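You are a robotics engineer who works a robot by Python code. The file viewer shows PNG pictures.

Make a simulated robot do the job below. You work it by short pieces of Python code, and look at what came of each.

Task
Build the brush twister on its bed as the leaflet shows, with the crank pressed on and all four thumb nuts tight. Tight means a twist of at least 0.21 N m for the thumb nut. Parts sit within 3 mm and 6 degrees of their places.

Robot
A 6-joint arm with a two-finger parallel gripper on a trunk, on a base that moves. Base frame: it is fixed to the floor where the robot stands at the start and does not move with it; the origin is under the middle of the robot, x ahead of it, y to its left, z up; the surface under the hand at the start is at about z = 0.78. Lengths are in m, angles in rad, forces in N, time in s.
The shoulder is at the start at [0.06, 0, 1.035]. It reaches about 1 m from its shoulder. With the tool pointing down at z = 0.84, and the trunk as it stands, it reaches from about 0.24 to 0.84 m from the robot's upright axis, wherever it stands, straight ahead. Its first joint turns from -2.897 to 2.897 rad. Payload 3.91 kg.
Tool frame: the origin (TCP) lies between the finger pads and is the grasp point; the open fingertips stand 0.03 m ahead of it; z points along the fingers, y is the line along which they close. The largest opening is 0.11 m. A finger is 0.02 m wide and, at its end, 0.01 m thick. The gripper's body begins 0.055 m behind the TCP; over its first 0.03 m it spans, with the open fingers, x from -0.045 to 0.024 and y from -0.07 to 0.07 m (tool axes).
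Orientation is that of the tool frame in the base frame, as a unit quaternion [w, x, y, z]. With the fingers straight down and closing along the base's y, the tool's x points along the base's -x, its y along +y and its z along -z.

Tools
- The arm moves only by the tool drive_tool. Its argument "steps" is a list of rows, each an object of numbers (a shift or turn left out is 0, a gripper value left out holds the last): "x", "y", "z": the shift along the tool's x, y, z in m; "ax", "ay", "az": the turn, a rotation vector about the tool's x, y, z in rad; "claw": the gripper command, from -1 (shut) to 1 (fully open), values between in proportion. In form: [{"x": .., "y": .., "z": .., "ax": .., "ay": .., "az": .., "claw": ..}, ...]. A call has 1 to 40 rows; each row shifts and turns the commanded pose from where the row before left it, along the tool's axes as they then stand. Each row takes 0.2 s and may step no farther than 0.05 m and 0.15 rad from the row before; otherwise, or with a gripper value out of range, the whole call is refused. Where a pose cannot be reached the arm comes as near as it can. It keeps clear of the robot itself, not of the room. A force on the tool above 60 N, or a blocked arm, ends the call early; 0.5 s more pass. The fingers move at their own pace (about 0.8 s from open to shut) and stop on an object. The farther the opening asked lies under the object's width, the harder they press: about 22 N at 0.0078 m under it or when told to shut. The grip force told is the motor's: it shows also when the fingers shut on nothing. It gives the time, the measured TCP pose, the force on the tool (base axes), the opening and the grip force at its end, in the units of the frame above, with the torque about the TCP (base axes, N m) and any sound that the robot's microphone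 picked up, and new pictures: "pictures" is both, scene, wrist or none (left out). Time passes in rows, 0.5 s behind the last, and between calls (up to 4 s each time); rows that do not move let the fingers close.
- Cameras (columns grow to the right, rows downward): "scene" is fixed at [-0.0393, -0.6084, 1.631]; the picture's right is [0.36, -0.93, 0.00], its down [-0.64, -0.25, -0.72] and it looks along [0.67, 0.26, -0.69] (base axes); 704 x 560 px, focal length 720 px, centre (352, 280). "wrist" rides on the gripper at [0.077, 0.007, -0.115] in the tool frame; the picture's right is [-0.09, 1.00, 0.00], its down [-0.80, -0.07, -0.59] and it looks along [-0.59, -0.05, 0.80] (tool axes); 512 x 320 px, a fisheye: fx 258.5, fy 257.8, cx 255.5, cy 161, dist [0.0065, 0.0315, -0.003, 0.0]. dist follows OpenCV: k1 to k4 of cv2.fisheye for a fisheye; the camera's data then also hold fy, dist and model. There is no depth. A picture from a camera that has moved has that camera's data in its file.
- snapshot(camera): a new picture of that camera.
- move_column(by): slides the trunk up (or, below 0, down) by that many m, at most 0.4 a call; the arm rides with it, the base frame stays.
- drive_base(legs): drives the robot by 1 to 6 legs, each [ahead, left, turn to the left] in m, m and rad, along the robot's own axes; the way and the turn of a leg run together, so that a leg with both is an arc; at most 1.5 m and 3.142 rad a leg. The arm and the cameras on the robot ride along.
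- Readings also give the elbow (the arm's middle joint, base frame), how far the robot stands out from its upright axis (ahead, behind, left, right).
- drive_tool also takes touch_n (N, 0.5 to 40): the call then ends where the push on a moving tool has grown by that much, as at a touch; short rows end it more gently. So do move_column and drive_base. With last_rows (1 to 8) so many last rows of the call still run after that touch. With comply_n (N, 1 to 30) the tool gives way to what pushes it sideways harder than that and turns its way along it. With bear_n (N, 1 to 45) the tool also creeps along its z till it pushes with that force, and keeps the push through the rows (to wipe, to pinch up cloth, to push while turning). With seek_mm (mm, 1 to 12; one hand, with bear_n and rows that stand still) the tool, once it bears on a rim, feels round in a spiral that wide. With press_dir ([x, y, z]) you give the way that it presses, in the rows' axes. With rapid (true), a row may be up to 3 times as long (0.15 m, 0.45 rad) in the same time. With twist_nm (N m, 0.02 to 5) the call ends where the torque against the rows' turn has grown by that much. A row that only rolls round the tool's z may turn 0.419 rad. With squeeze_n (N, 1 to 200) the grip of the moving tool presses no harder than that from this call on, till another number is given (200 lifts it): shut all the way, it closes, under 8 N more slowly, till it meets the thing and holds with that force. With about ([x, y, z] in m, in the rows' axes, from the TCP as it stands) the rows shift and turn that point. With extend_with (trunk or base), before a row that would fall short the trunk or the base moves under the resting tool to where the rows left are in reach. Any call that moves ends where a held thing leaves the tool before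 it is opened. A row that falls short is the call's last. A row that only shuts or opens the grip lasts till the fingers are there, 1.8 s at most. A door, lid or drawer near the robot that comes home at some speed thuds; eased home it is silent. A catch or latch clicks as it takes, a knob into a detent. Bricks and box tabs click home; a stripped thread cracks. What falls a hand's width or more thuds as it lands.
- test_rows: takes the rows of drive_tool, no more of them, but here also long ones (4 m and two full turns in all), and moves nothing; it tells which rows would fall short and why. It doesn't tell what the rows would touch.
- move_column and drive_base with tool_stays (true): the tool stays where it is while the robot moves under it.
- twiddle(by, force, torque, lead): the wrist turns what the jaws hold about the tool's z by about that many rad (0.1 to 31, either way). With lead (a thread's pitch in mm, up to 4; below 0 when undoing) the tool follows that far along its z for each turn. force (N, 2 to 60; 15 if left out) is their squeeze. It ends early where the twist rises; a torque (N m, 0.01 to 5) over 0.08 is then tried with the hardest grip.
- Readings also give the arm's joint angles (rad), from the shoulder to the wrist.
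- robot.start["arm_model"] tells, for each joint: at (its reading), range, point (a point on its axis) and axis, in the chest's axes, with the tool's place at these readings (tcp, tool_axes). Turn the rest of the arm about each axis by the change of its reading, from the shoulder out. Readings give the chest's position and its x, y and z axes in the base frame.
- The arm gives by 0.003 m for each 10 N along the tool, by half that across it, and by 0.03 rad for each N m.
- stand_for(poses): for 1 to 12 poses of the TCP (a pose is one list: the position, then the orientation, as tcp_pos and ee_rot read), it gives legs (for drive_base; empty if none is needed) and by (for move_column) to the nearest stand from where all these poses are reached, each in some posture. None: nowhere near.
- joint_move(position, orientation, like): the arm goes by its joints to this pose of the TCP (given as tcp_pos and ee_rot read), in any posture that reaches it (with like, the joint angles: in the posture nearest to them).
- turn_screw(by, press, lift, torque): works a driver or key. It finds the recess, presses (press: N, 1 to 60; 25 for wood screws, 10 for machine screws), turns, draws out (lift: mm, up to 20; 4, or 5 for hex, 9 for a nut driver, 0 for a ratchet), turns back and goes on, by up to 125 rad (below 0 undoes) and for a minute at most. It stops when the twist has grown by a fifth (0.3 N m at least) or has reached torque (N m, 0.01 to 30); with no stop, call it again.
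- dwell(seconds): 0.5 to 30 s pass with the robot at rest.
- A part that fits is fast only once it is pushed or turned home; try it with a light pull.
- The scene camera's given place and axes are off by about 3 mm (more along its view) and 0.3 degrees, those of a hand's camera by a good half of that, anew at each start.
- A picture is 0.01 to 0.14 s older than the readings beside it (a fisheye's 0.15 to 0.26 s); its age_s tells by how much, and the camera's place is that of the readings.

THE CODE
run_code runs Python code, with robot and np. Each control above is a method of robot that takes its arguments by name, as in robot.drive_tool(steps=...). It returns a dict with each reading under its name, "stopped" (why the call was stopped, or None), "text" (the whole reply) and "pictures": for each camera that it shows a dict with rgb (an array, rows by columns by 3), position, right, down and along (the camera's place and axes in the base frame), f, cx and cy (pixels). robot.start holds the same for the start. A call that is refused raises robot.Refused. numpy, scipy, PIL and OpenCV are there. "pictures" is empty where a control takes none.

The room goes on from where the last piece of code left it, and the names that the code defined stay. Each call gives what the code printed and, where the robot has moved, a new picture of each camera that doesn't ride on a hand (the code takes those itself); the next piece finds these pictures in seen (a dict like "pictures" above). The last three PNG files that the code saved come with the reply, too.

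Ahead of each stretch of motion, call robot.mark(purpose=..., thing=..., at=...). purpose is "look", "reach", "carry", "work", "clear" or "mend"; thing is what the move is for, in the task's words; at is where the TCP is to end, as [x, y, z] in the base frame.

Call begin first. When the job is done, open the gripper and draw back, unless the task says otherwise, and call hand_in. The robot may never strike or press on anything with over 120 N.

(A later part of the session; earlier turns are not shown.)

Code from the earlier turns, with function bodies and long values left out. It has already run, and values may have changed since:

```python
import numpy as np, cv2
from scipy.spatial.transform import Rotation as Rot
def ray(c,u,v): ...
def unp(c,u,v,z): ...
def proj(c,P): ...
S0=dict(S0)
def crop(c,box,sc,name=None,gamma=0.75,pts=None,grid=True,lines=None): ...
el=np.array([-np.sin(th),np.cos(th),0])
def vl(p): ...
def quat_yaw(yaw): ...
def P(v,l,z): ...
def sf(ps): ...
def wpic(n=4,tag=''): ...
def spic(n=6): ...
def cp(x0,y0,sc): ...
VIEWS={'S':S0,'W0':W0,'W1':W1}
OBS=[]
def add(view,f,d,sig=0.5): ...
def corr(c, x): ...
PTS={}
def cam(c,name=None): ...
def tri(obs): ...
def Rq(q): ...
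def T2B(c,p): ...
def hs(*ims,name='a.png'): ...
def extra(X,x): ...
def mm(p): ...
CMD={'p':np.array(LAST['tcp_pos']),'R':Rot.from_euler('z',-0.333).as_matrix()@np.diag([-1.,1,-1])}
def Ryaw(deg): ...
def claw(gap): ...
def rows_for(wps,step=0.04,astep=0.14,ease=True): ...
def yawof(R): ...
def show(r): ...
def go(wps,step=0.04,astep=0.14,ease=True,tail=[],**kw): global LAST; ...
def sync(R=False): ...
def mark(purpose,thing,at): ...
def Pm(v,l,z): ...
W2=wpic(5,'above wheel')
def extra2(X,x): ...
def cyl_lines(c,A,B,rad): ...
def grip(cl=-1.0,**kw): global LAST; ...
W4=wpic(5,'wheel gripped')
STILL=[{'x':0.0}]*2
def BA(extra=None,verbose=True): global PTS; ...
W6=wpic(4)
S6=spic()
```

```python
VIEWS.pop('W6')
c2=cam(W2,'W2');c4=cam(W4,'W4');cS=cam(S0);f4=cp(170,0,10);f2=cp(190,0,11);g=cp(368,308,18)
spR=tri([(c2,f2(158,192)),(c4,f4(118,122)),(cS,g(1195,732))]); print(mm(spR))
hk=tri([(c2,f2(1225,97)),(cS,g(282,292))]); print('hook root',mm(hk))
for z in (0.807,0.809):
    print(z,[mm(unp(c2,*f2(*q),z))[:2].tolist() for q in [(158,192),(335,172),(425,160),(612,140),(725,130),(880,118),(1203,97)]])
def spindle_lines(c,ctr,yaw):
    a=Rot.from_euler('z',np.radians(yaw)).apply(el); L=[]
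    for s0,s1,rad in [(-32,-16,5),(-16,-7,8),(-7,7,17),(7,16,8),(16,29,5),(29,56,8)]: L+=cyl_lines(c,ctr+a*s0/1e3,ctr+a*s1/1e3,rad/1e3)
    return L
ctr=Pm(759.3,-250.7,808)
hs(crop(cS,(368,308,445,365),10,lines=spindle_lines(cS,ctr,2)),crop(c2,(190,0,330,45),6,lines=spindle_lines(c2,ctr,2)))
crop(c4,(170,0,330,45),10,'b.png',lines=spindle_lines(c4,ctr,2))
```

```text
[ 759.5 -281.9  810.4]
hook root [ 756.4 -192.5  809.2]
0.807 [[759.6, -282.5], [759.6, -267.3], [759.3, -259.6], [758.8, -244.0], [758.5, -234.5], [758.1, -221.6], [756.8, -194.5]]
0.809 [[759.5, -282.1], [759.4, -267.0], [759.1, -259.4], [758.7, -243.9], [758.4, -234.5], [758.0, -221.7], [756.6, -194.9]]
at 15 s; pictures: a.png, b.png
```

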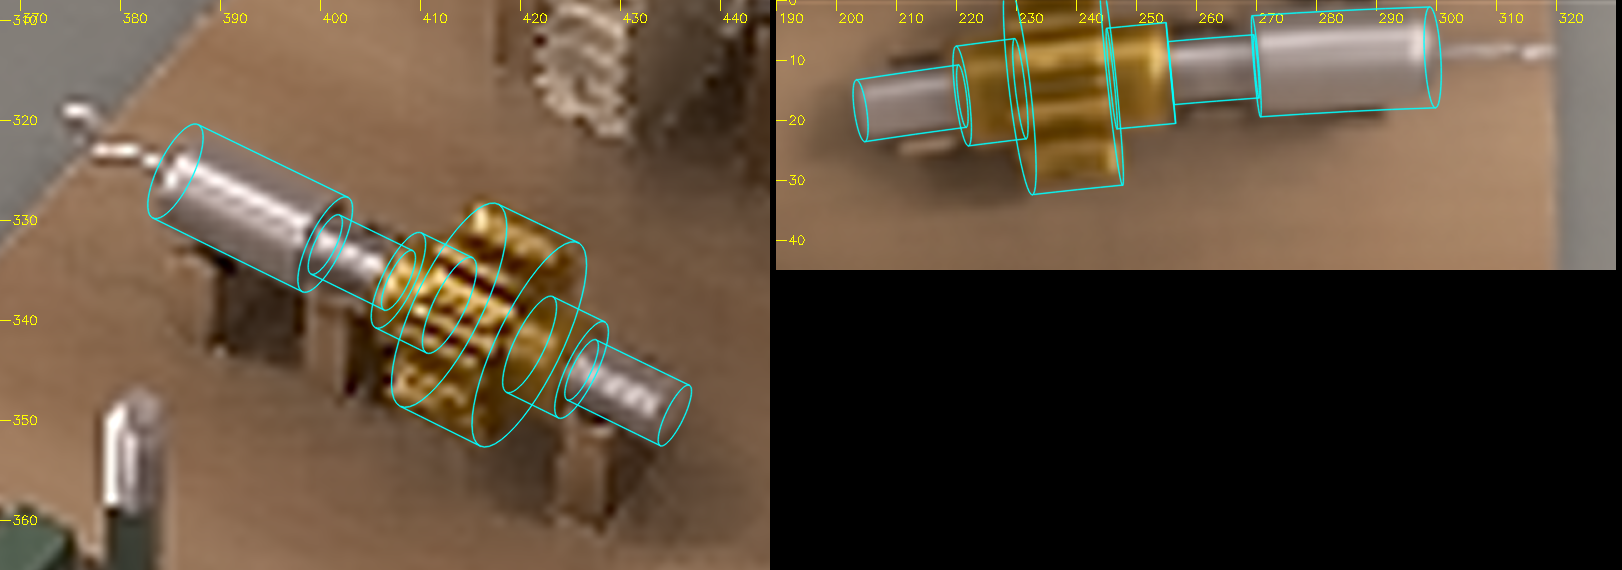

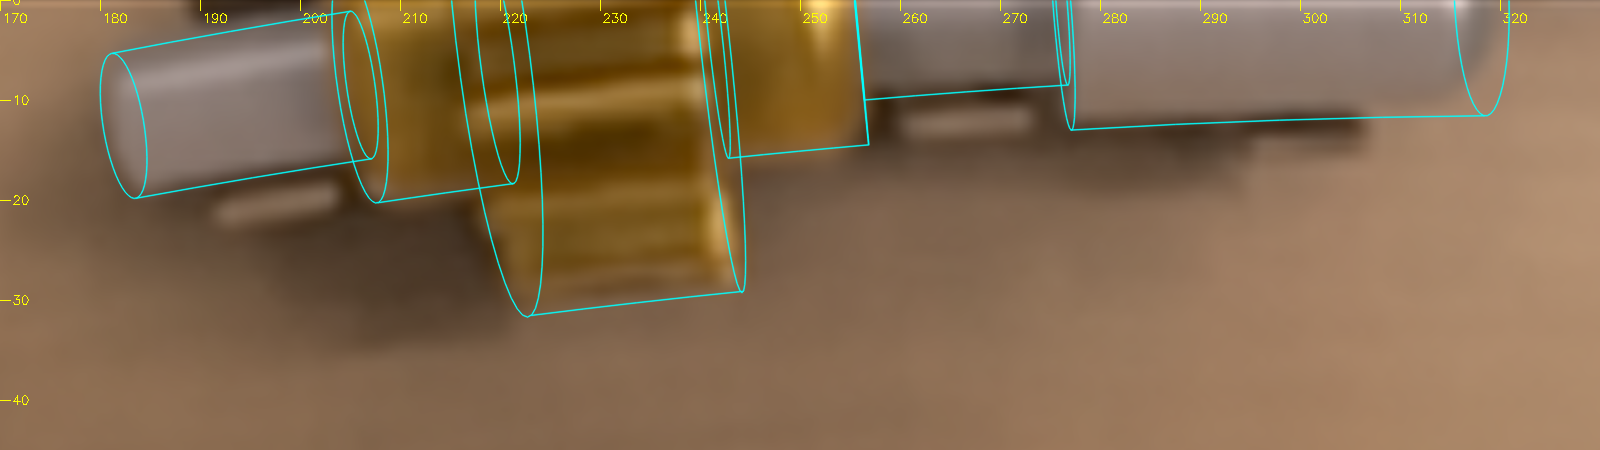

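```python
CMD['p']=Pm(609.9,-256.3,882.2)
mark('clear','wheel shaft',Pm(610,-256.3,915))
r=grip(claw(0.028))
mark('reach','spindle with the brass gear',Pm(758.8,-251.5,848))
r=go([(Pm(610,-256.3,912),None,None),(Pm(630,-256,930),None,None),(Pm(680,-254,932),Ryaw(0.6),None),(Pm(735,-252,912),Ryaw(1.6),None),(Pm(758.8,-251.5,878),Ryaw(2.1),None),(Pm(758.8,-251.5,848.5),None,None)],step=0.04,tail=STILL)
W7=wpic(5); S7=spic(); c=cam(W7); ctr=Pm(758.8,-250.9,808.5)
crop(c,(0,0,512,200),3,'a.png')
crop(c,(185,70,365,170),9,'b.png',lines=spindle_lines(c,ctr,2))
crop(cam(S7),(320,290,450,430),8,'c.png')
```

```text
t 15.9 stop: None | tcp [ 611.  -255.4  882.5] cmd [ 609.9 -256.3  882.2] yaw -0.40 tilt [ 0.01 -0.11] F [-0.2  0.4  1. ] T [-0.04 -0.   -0.05] gap 0.0283 gf 0.1
   > mean force: [-0.09, 0.19, 0.07]
   > joints allow a turn about the tool's z of: [2.618, -3.142]
t 18.5 stop: None | tcp [ 759.8 -251.   848.3] cmd [ 758.8 -251.5  848.5] yaw 1.79 tilt [-0.21 -0.15] F [-0.  -0.2  1.5] T [ 0.   -0.01 -0.01] gap 0.0283 gf 0.0
   > mean force: [0.08, -0.45, 1.22]
   > joints allow a turn about the tool's z of: [2.793, -3.142]
at 19 s; pictures: scene, a.png, b.png, c.png
```

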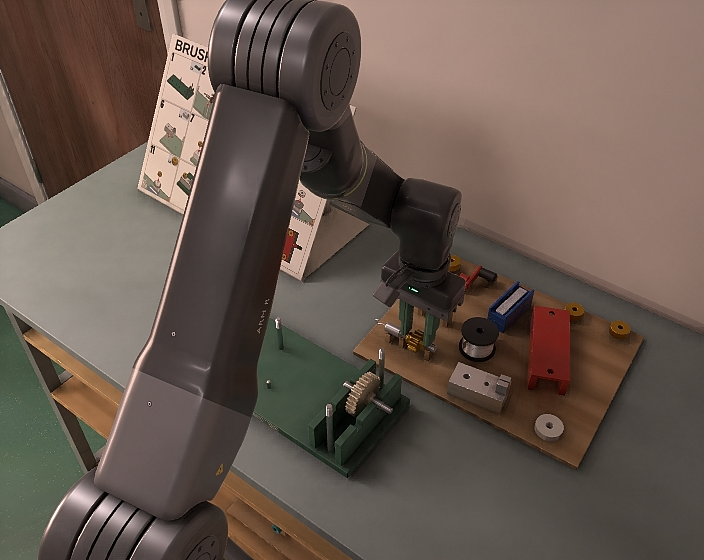

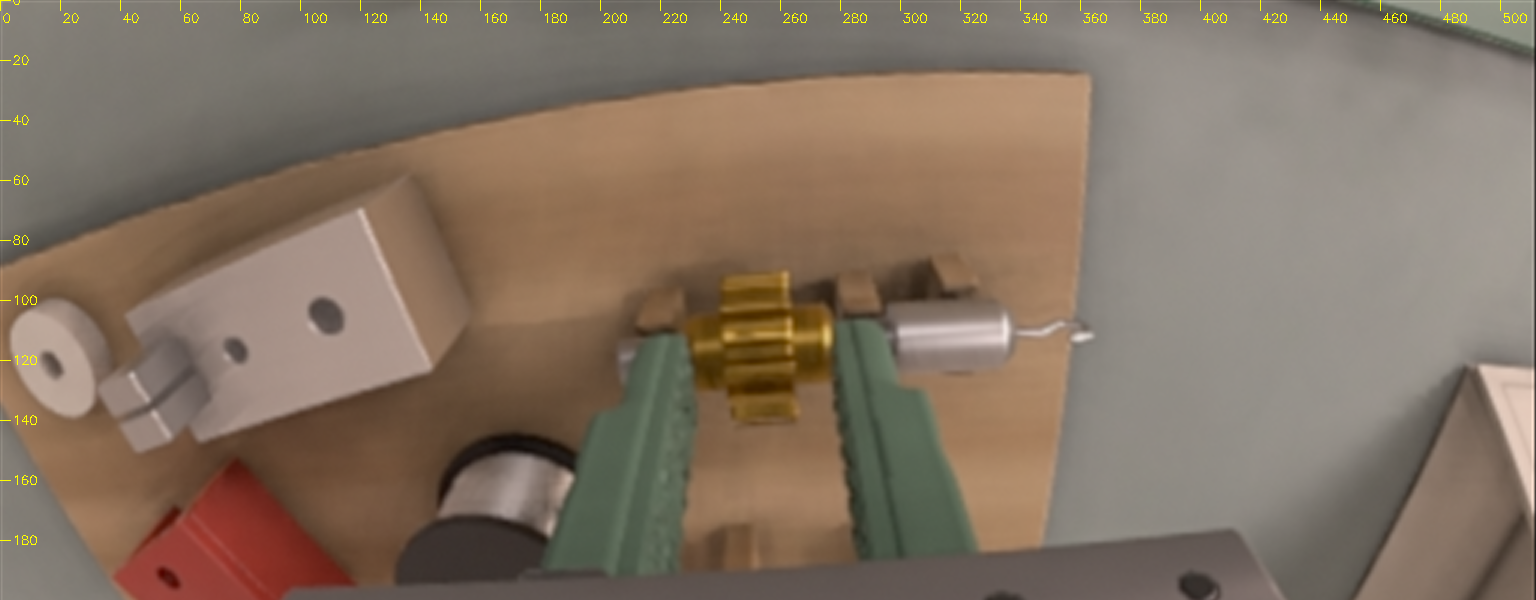

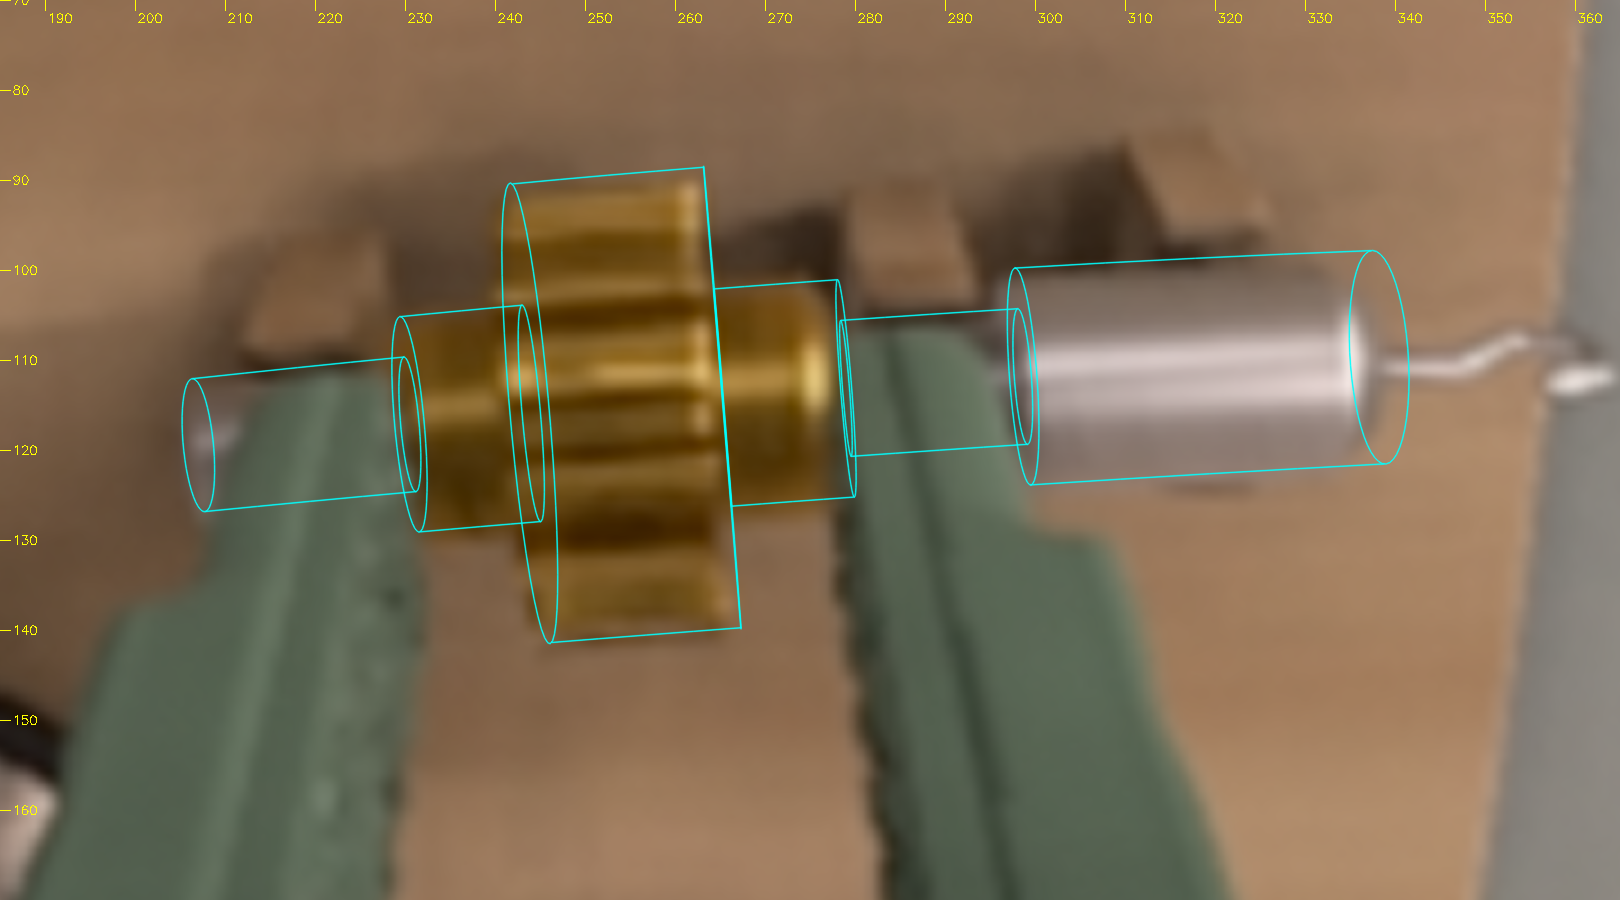

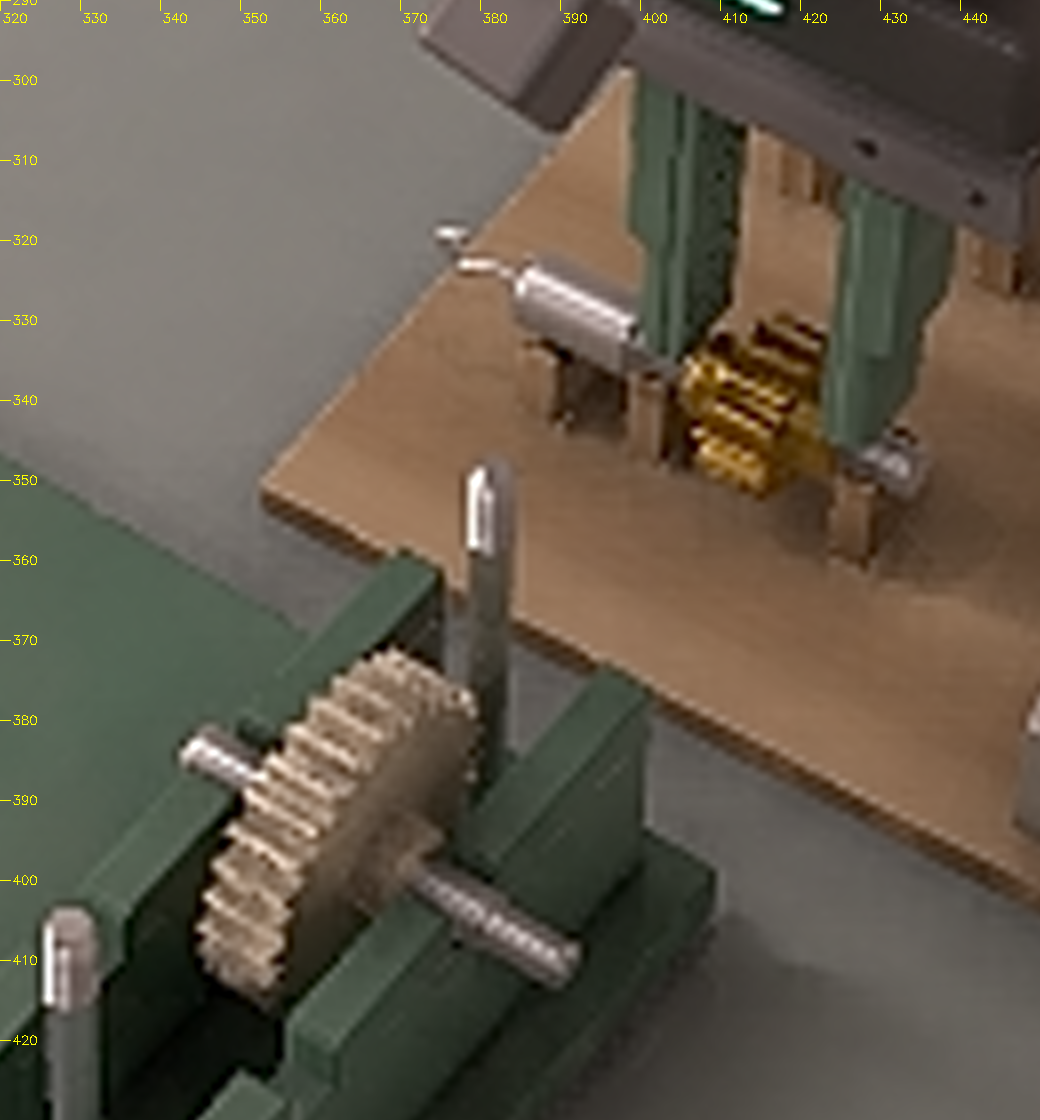

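```python
CMD['p']=Pm(759.7,-251.0,848.2); CMD['R']=Ryaw(1.9)
r=go([(Pm(759.7,-251.2,849.0),None,-1.0)],tail=[{'claw':-1.0}])
mark('carry','spindle with the brass gear',Pm(567,-255.5,875))
if 0.011<r['finger_gap']<0.016:
    r=go([(Pm(759.7,-251.2,862),None,None),(Pm(757,-251.5,895),None,None),(Pm(735,-252,935),Ryaw(1.3),None),(Pm(695,-253.5,958),Ryaw(0.6),None),(Pm(605,-255,958),Ryaw(-0.3),None),(Pm(573,-255.3,945),None,None),(Pm(567,-255.3,920),None,None),(Pm(567,-255.3,898),None,None)],step=0.046,tail=STILL)
W8=wpic(5); S8=spic(); c=cam(W8)
crop(c,(0,0,512,200),3,'a.png')
crop(c,(185,40,365,180),9,'b.png',pts=[PTS[k] for k in PTS if k[0] in 'RL' or k=='sF'])
crop(cam(S8),(290,350,410,460),10,'c.png')
```

```text
t 19.5 stop: None | tcp [ 759.6 -251.5  848.5] cmd [ 759.7 -251.2  849. ] yaw 1.91 tilt [-0.11 -0.02] F [-0.6  0.3  0.9] T [0.01 0.03 0.01] gap 0.0133 gf 22.0
   > joints allow a turn about the tool's z of: [2.793, -3.142]
t 22.3 stop: None | tcp [ 566.  -255.5  898.9] cmd [ 567.  -255.3  898. ] yaw -0.06 tilt [ 0.13 -0.1 ] F [-0.2  0.1 -1.8] T [ 0.   -0.01 -0.01] gap 0.0133 gf 21.6
   > mean force: [0.21, 0.64, -1.64]
   > joints allow a turn about the tool's z of: [2.618, -3.316]
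at 22 s; pictures: scene, a.png, b.png, c.png
```

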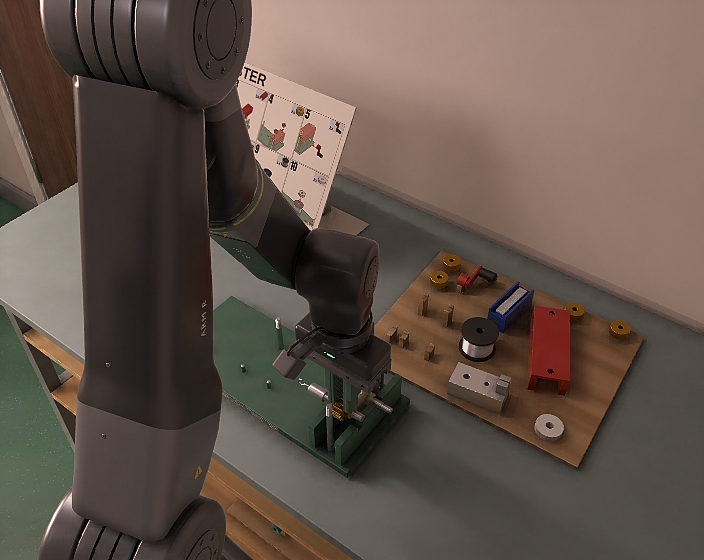

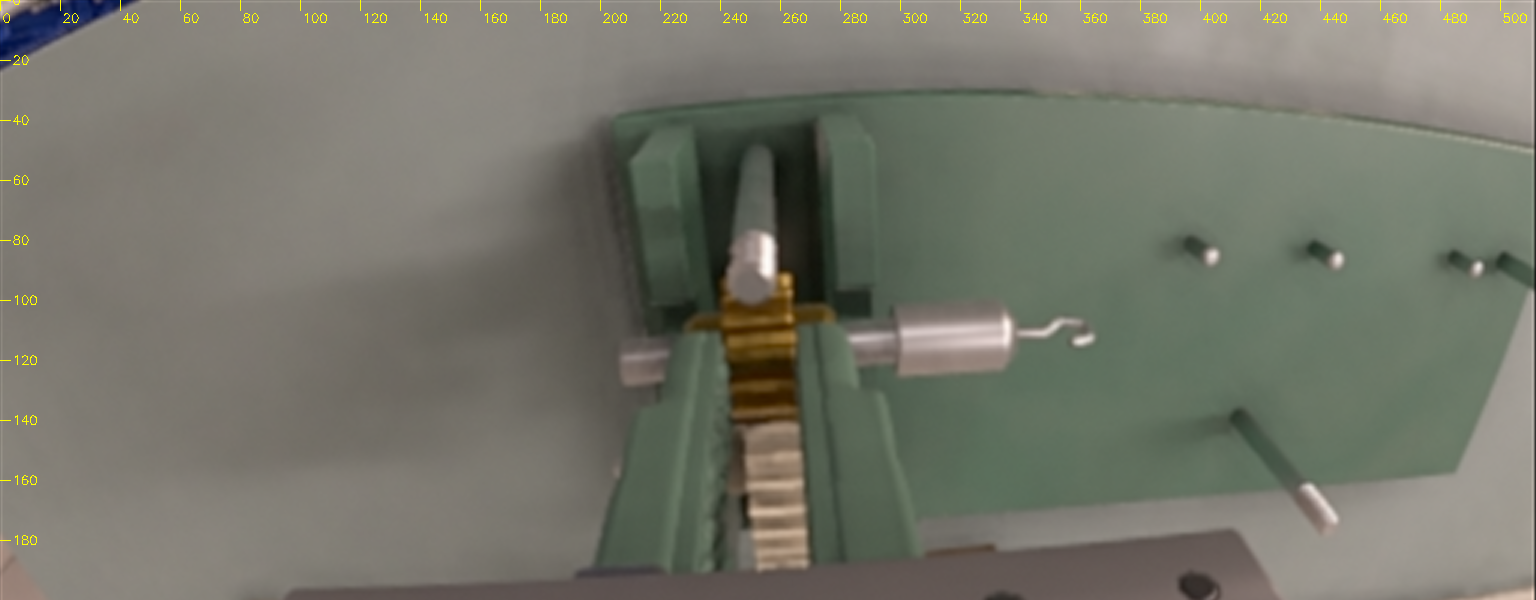

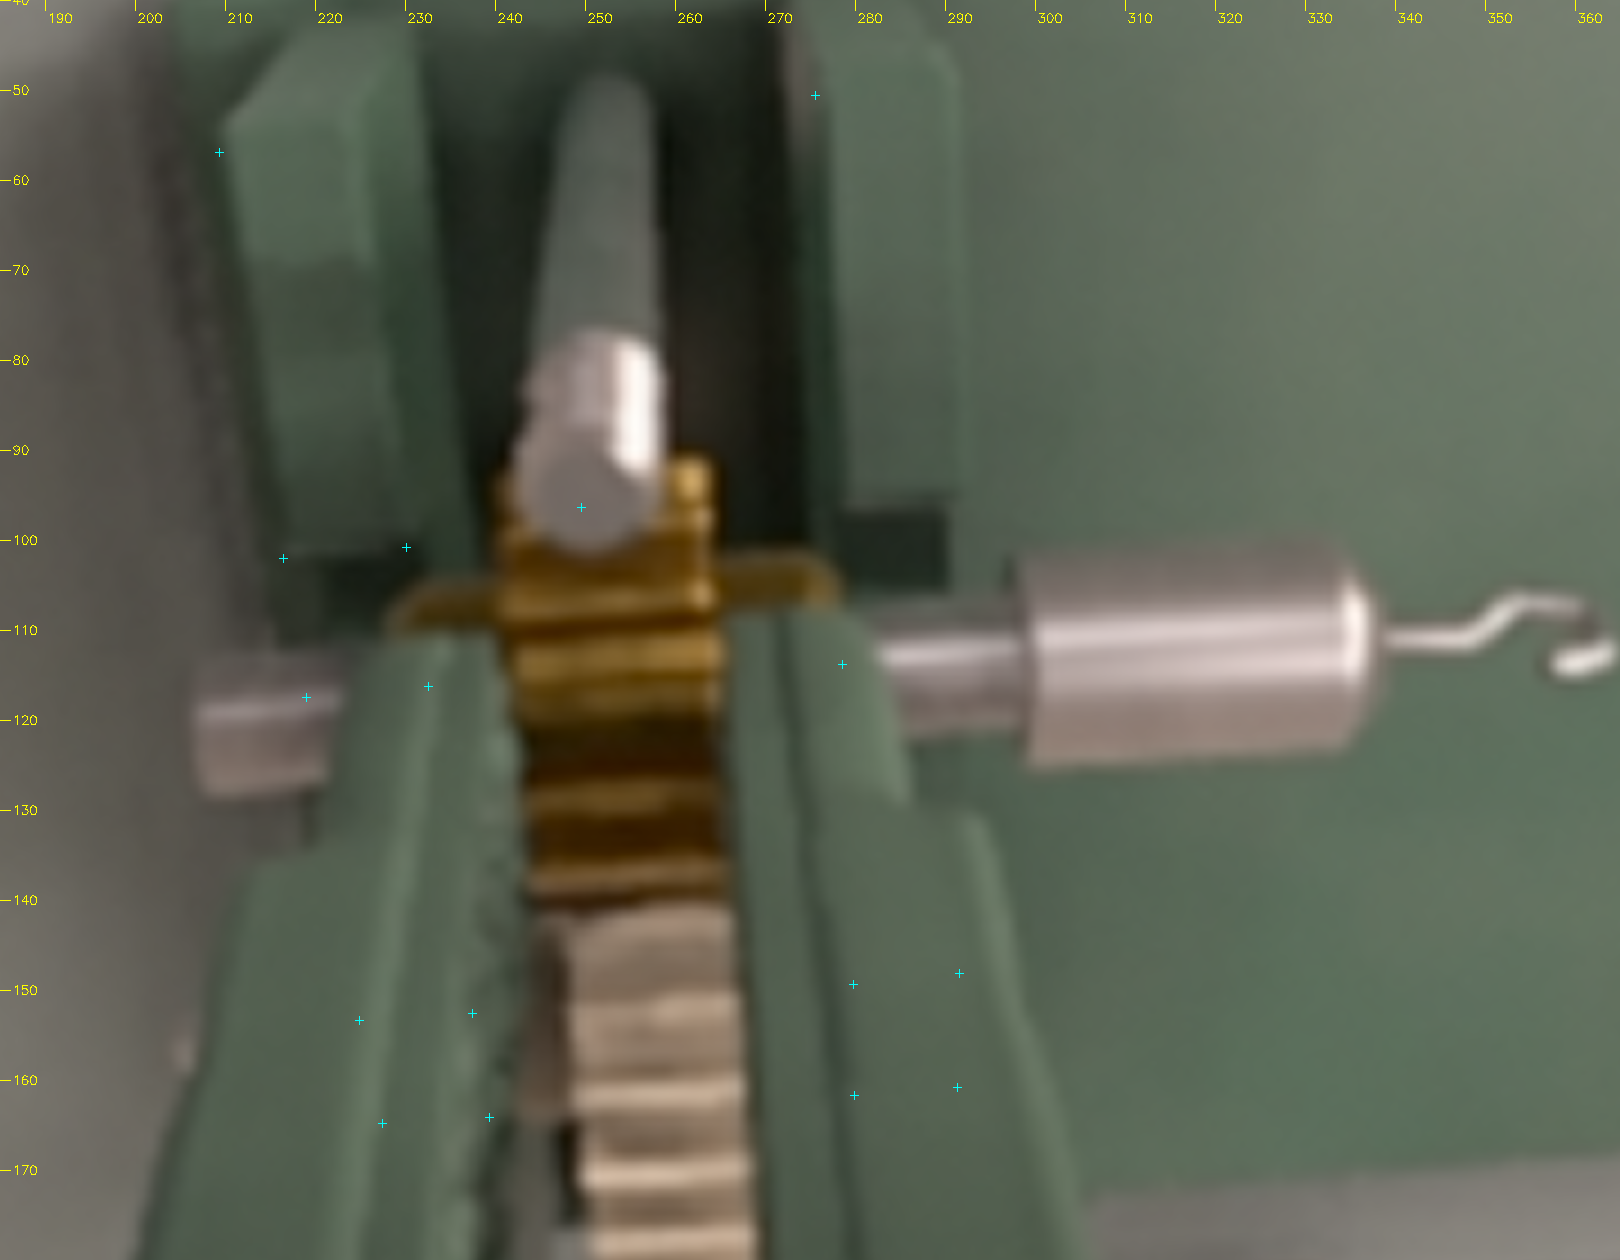

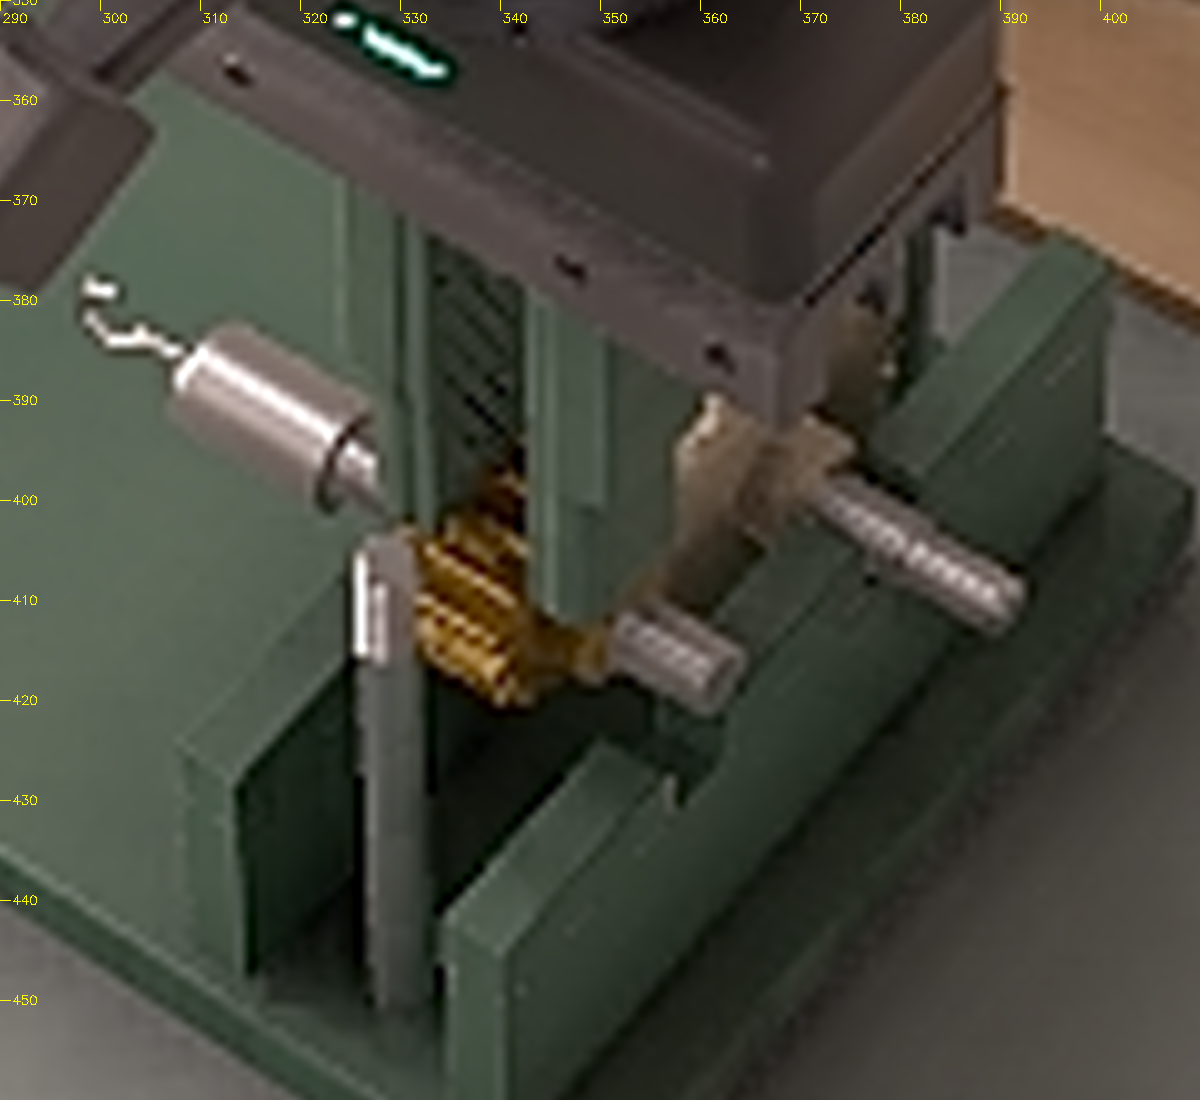

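```python
VIEWS['W7']=W7; VIEWS['W8']=W8
crop(W7,(0,50,180,200),8,'a.png',gamma=0.85); crop(W8,(380,70,512,190),10,'b.png'); crop(W8,(195,25,305,115),13,'c.png',gamma=0.55)
```

```text
at 22 s; pictures: a.png, b.png, c.png
```

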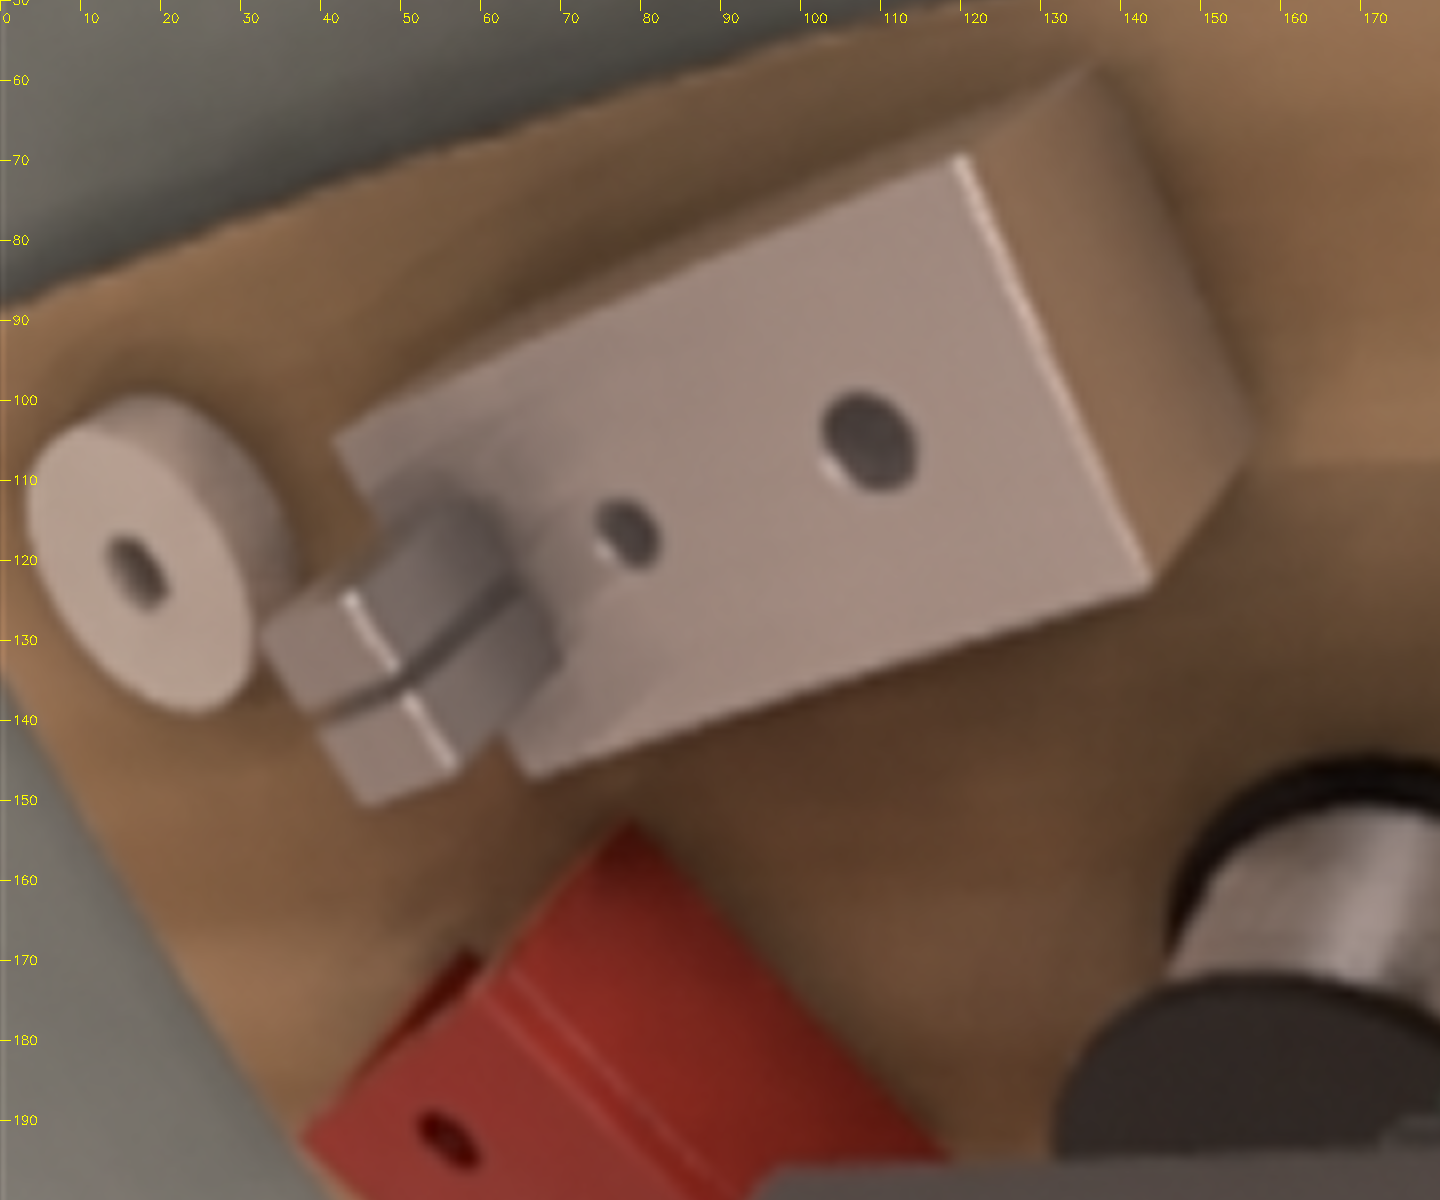

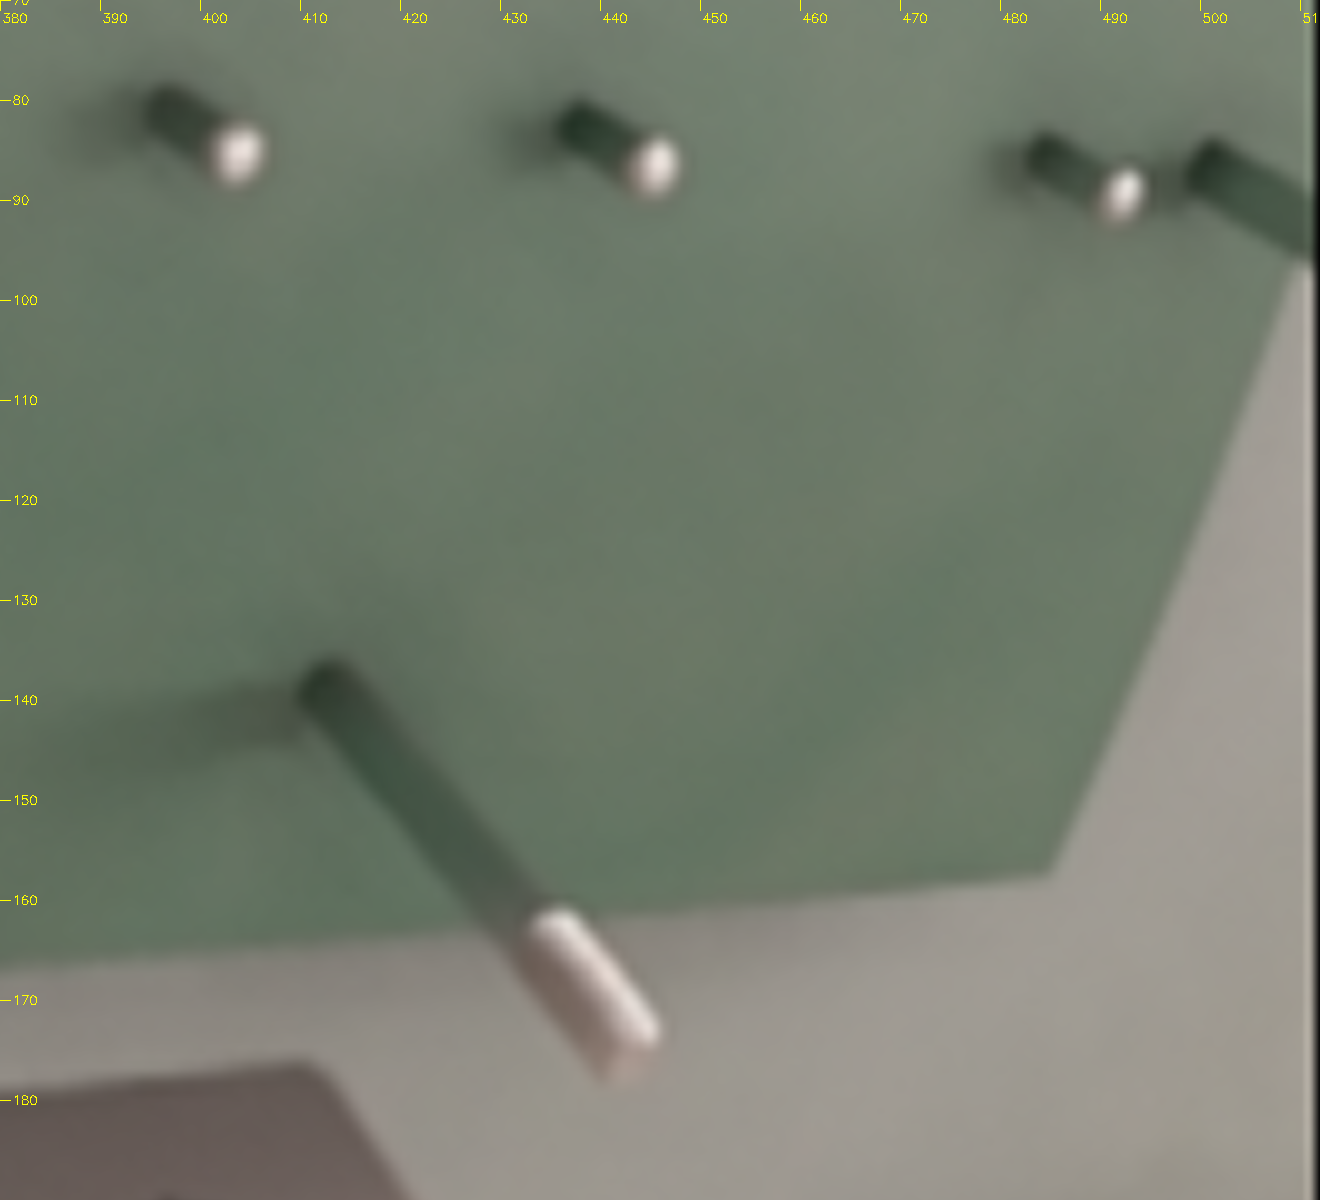

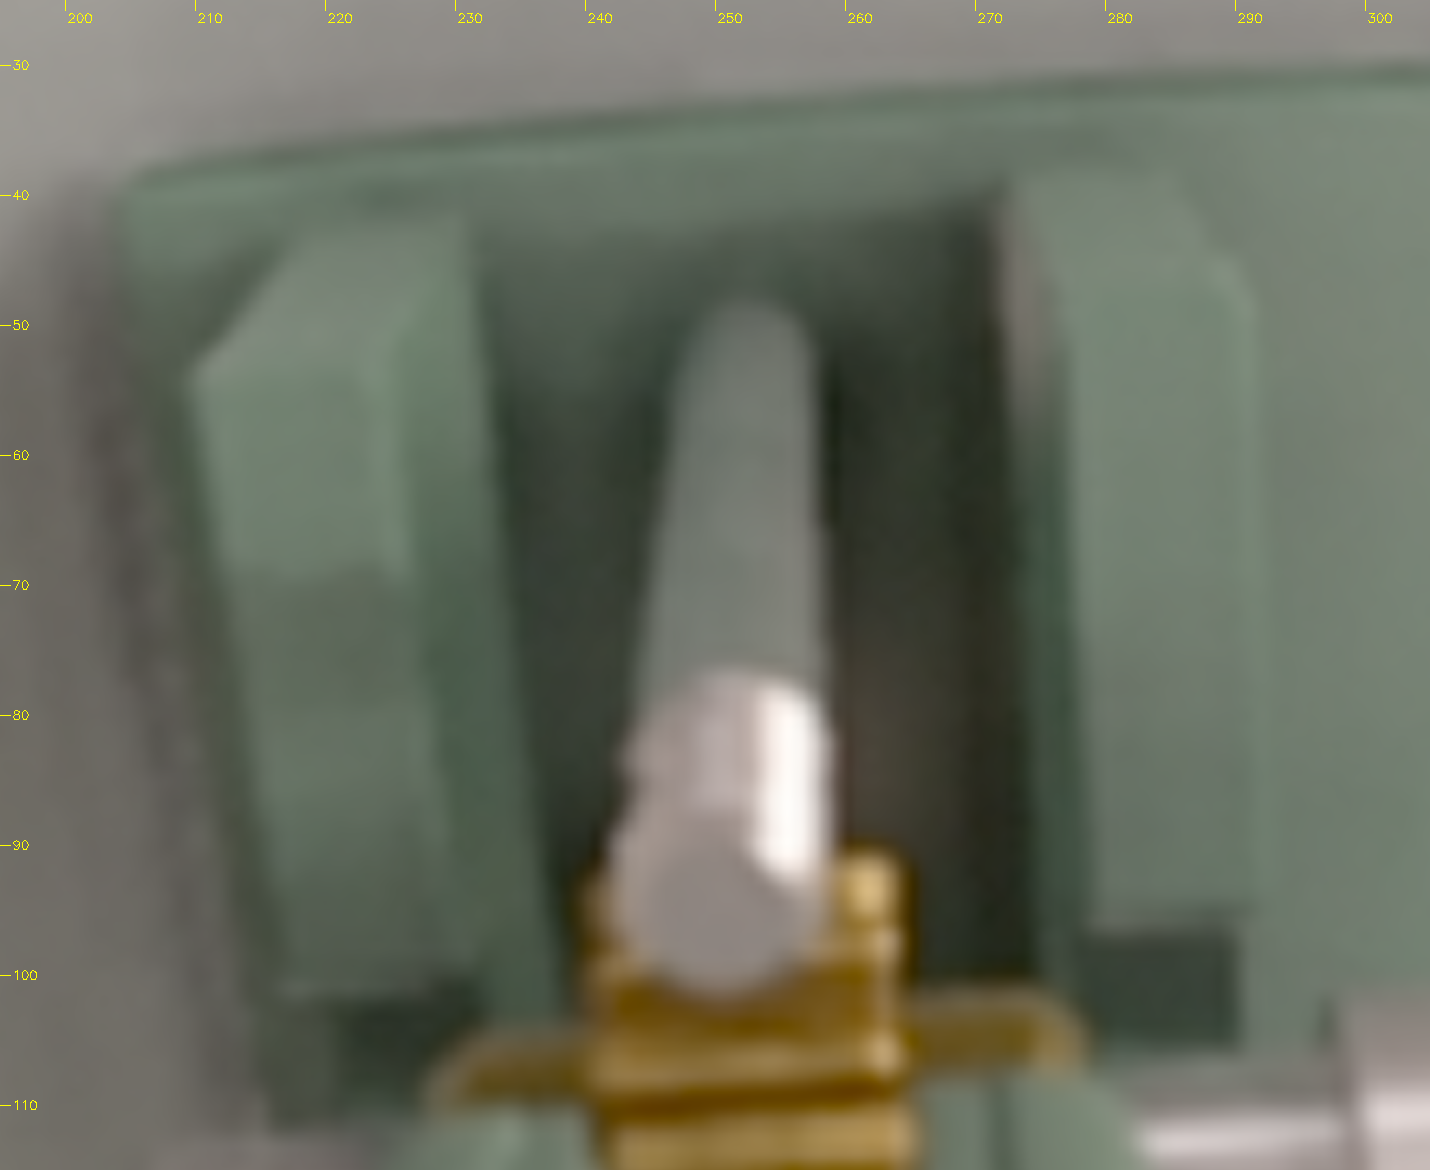

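```python
add('W7',cp(0,50,8),dict(washer=(137,572),tbig=(866,443),tsm=(626,536),tFL=(962,153),tBL=(1152,583),tFR=(331,438),tBR=(532,780),covN=(448,1140),covNR=(298,1140),covNL=(482,988)),0.5)
add('W7',cp(0,0,3),dict(trayFL=(1092,76)),0.8)
add('W8',cp(380,70,10),dict(p3=(237,155),p2=(656,166),p1=(1123,193),sS=(627,1057),bedBL=(1052,876)),0.45)
add('W8',cp(195,25,13),dict(sF=(721,932),R1R=(280,1000),R1L=(462,988),L1R=(1090,928),L1L=(1268,915)),0.45)
add('W8',cp(195,25,13),dict(bedFR=(115,192),R0R=(190,375)),0.8)
OBS[:]=[o for o in OBS if not(o[0]=='W4' and o[1]=='covNR')]
BA(extra2)
c8=cam(W8,'W8'); s8=cam(S8); f=cp(185,40,9); g=cp(290,350,10)
hR=tri([(c8,f(196,727)),(s8,g(725,682))]); hk=tri([(c8,f(1390,639)),(s8,g(170,352))]); print(mm(hR),mm(hk))
for z in (0.858,0.860): print(z,[mm(unp(c8,*f(*q),z))[:2].tolist() for q in [(196,727),(385,705),(842,672),(1024,664),(1390,639)]])
```

```text
S [-2.74  1.51  3.2  -2.18  3.67  2.35] +- [1.6 1.5 0.9 1.6 1.6 0.9]
W [ 1.89 -0.32  2.23 -1.94  1.2   2.46] +- [0.3 0.3 0.7 1.8 1.5 1.2]
rms 0.2600184317279485
bad []
{'W0': [0.6, 0.2, 0.4, 0.1, 0.8, -0.2], 'W1': [-1.0, 1.0, 1.3, -0.5, -0.8, 0.6], 'W2': [0.9, -0.2, 1.5, -0.3, 1.0, -0.7], 'W4': [-0.1, -0.1, -0.1, 0.1, -0.1, -0.0], 'W5': [0.0, -0.1, -0.6, 0.2, 0.3, -0.3], 'W7': [0.3, -0.5, -0.1, 0.3, 0.2, 0.0], 'W8': [-0.4, 0.2, 0.7, -0.3, -0.6, 0.3]}
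washer [745.5, -475.7, 795.5]; tbig [737.9, -347.4, 816.2]; tsm [743.0, -376.9, 816.2]; tBL [754.1, -324.2, 816.1]; tFL [715.0, -330.6, 816.1]; tFR [728.4, -408.9, 816.1]; spool [817.5, -323.2, 826.7]; covN [812.9, -441.2, 820.5]; covF [919.5, -393.9, 820.5]; R0R [526.0, -280.9, 840.3]; R1L [560.9, -271.4, 840.3]; R1R [560.6, -281.4, 840.3]; R2L [573.3, -271.3, 840.3]; R2R [573.2, -281.4, 840.3]; R3L [606.1, -271.9, 840.3]; R3R [605.9, -282.2, 840.3]; R4L [617.9, -271.9, 840.3]; R4R [617.7, -281.9, 840.3]; R5L [666.5, -272.6, 840.3]; R5R [666.2, -282.1, 840.3]; L0R [527.0, -236.9, 840.3]; L2R [574.3, -237.4, 840.3]; L3L [605.7, -228.3, 840.3]; L3R [606.0, -237.8, 840.3]; L4L [618.4, -228.6, 840.3]; L4R [618.5, -238.2, 840.3]; L5L [666.8, -228.9, 840.3]; L5R [666.8, -238.2, 840.3]; trayFL [702.0, -172.2, 784.0]; bedFR [522.8, -293.5, 792.2]; bedBR [671.2, -296.1, 792.2]; sF [539.1, -254.2, 889.9]; sB [654.6, -254.9, 889.9]; bedFL [525.2, 54.8, 792.2]; bedBL [674.9, 54.1, 792.2]; sL [569.6, 30.2, 838.6]; sS [635.8, -85.5, 858.2]; p1 [569.5, 0.9, 805.6]; p2 [569.0, -68.7, 805.2]; p3 [568.7, -119.1, 805.5]; tBR [767.8, -402.2, 816.1]; covNR [813.1, -470.0, 820.4]; covNL [791.3, -421.3, 820.4]; trayFR [714.5, -533.0, 784.0]; wNL [874.8, -319.5, 819.5]; wNR [873.6, -333.4, 819.5]; wFL [944.1, -327.2, 819.5]; wFR [942.3, -341.8, 819.5]; nut2 [901.3, -204.3, 806.0]; nut1 [948.7, -200.0, 806.0]; trayBL [982.4, -161.9, 784.0]; whR [833.5, -284.0, 823.9]; whL [831.3, -206.4, 823.8]; spR [760.6, -282.7, 808.9]; L1R [561.0, -237.4, 840.3]; L1L [560.9, -227.7, 840.3]
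[ 566.  -286.8  859. ] [ 560.3 -201.3  869.1]
0.858 [[566.4, -287.0], [566.1, -272.6], [566.5, -239.1], [566.8, -225.7], [566.4, -197.9]]
0.86 [[565.4, -286.5], [565.1, -272.3], [565.5, -239.2], [565.8, -226.0], [565.4, -198.5]]
at 22 s; pictures: none, as the robot has not moved
```

```python
r=go([(Pm(568.3,-254.7,893),None,None),(Pm(568.3,-254.7,870),None,None)],step=0.003,touch_n=6,tail=STILL)
W9=wpic(4); S9=spic()
hs(crop(cam(W9),(185,40,365,190),5),crop(cam(S9),(290,350,410,460),7))
```

```text
t 24.9 stop: stopped in row 10: the force on the tool changed by as much as was asked; the commanded pose now lies on the row's line, as far along as the tool got | tcp [ 566.8 -254.9  876.6] cmd [ 568.3 -254.7  870. ] yaw -0.06 tilt [ 0.13 -0.1 ] F [ 0.8  0.4 -2.8] T [-0.04 -0.01 -0.02] gap 0.0133 gf 22.1
   > joints allow a turn about the tool's z of: [2.618, -3.316]
   > stopped in row 10: the force on the tool changed by as much as was asked; the commanded pose now lies on the row's line, as far along as the tool got
at 25 s; pictures: scene, a.png
```

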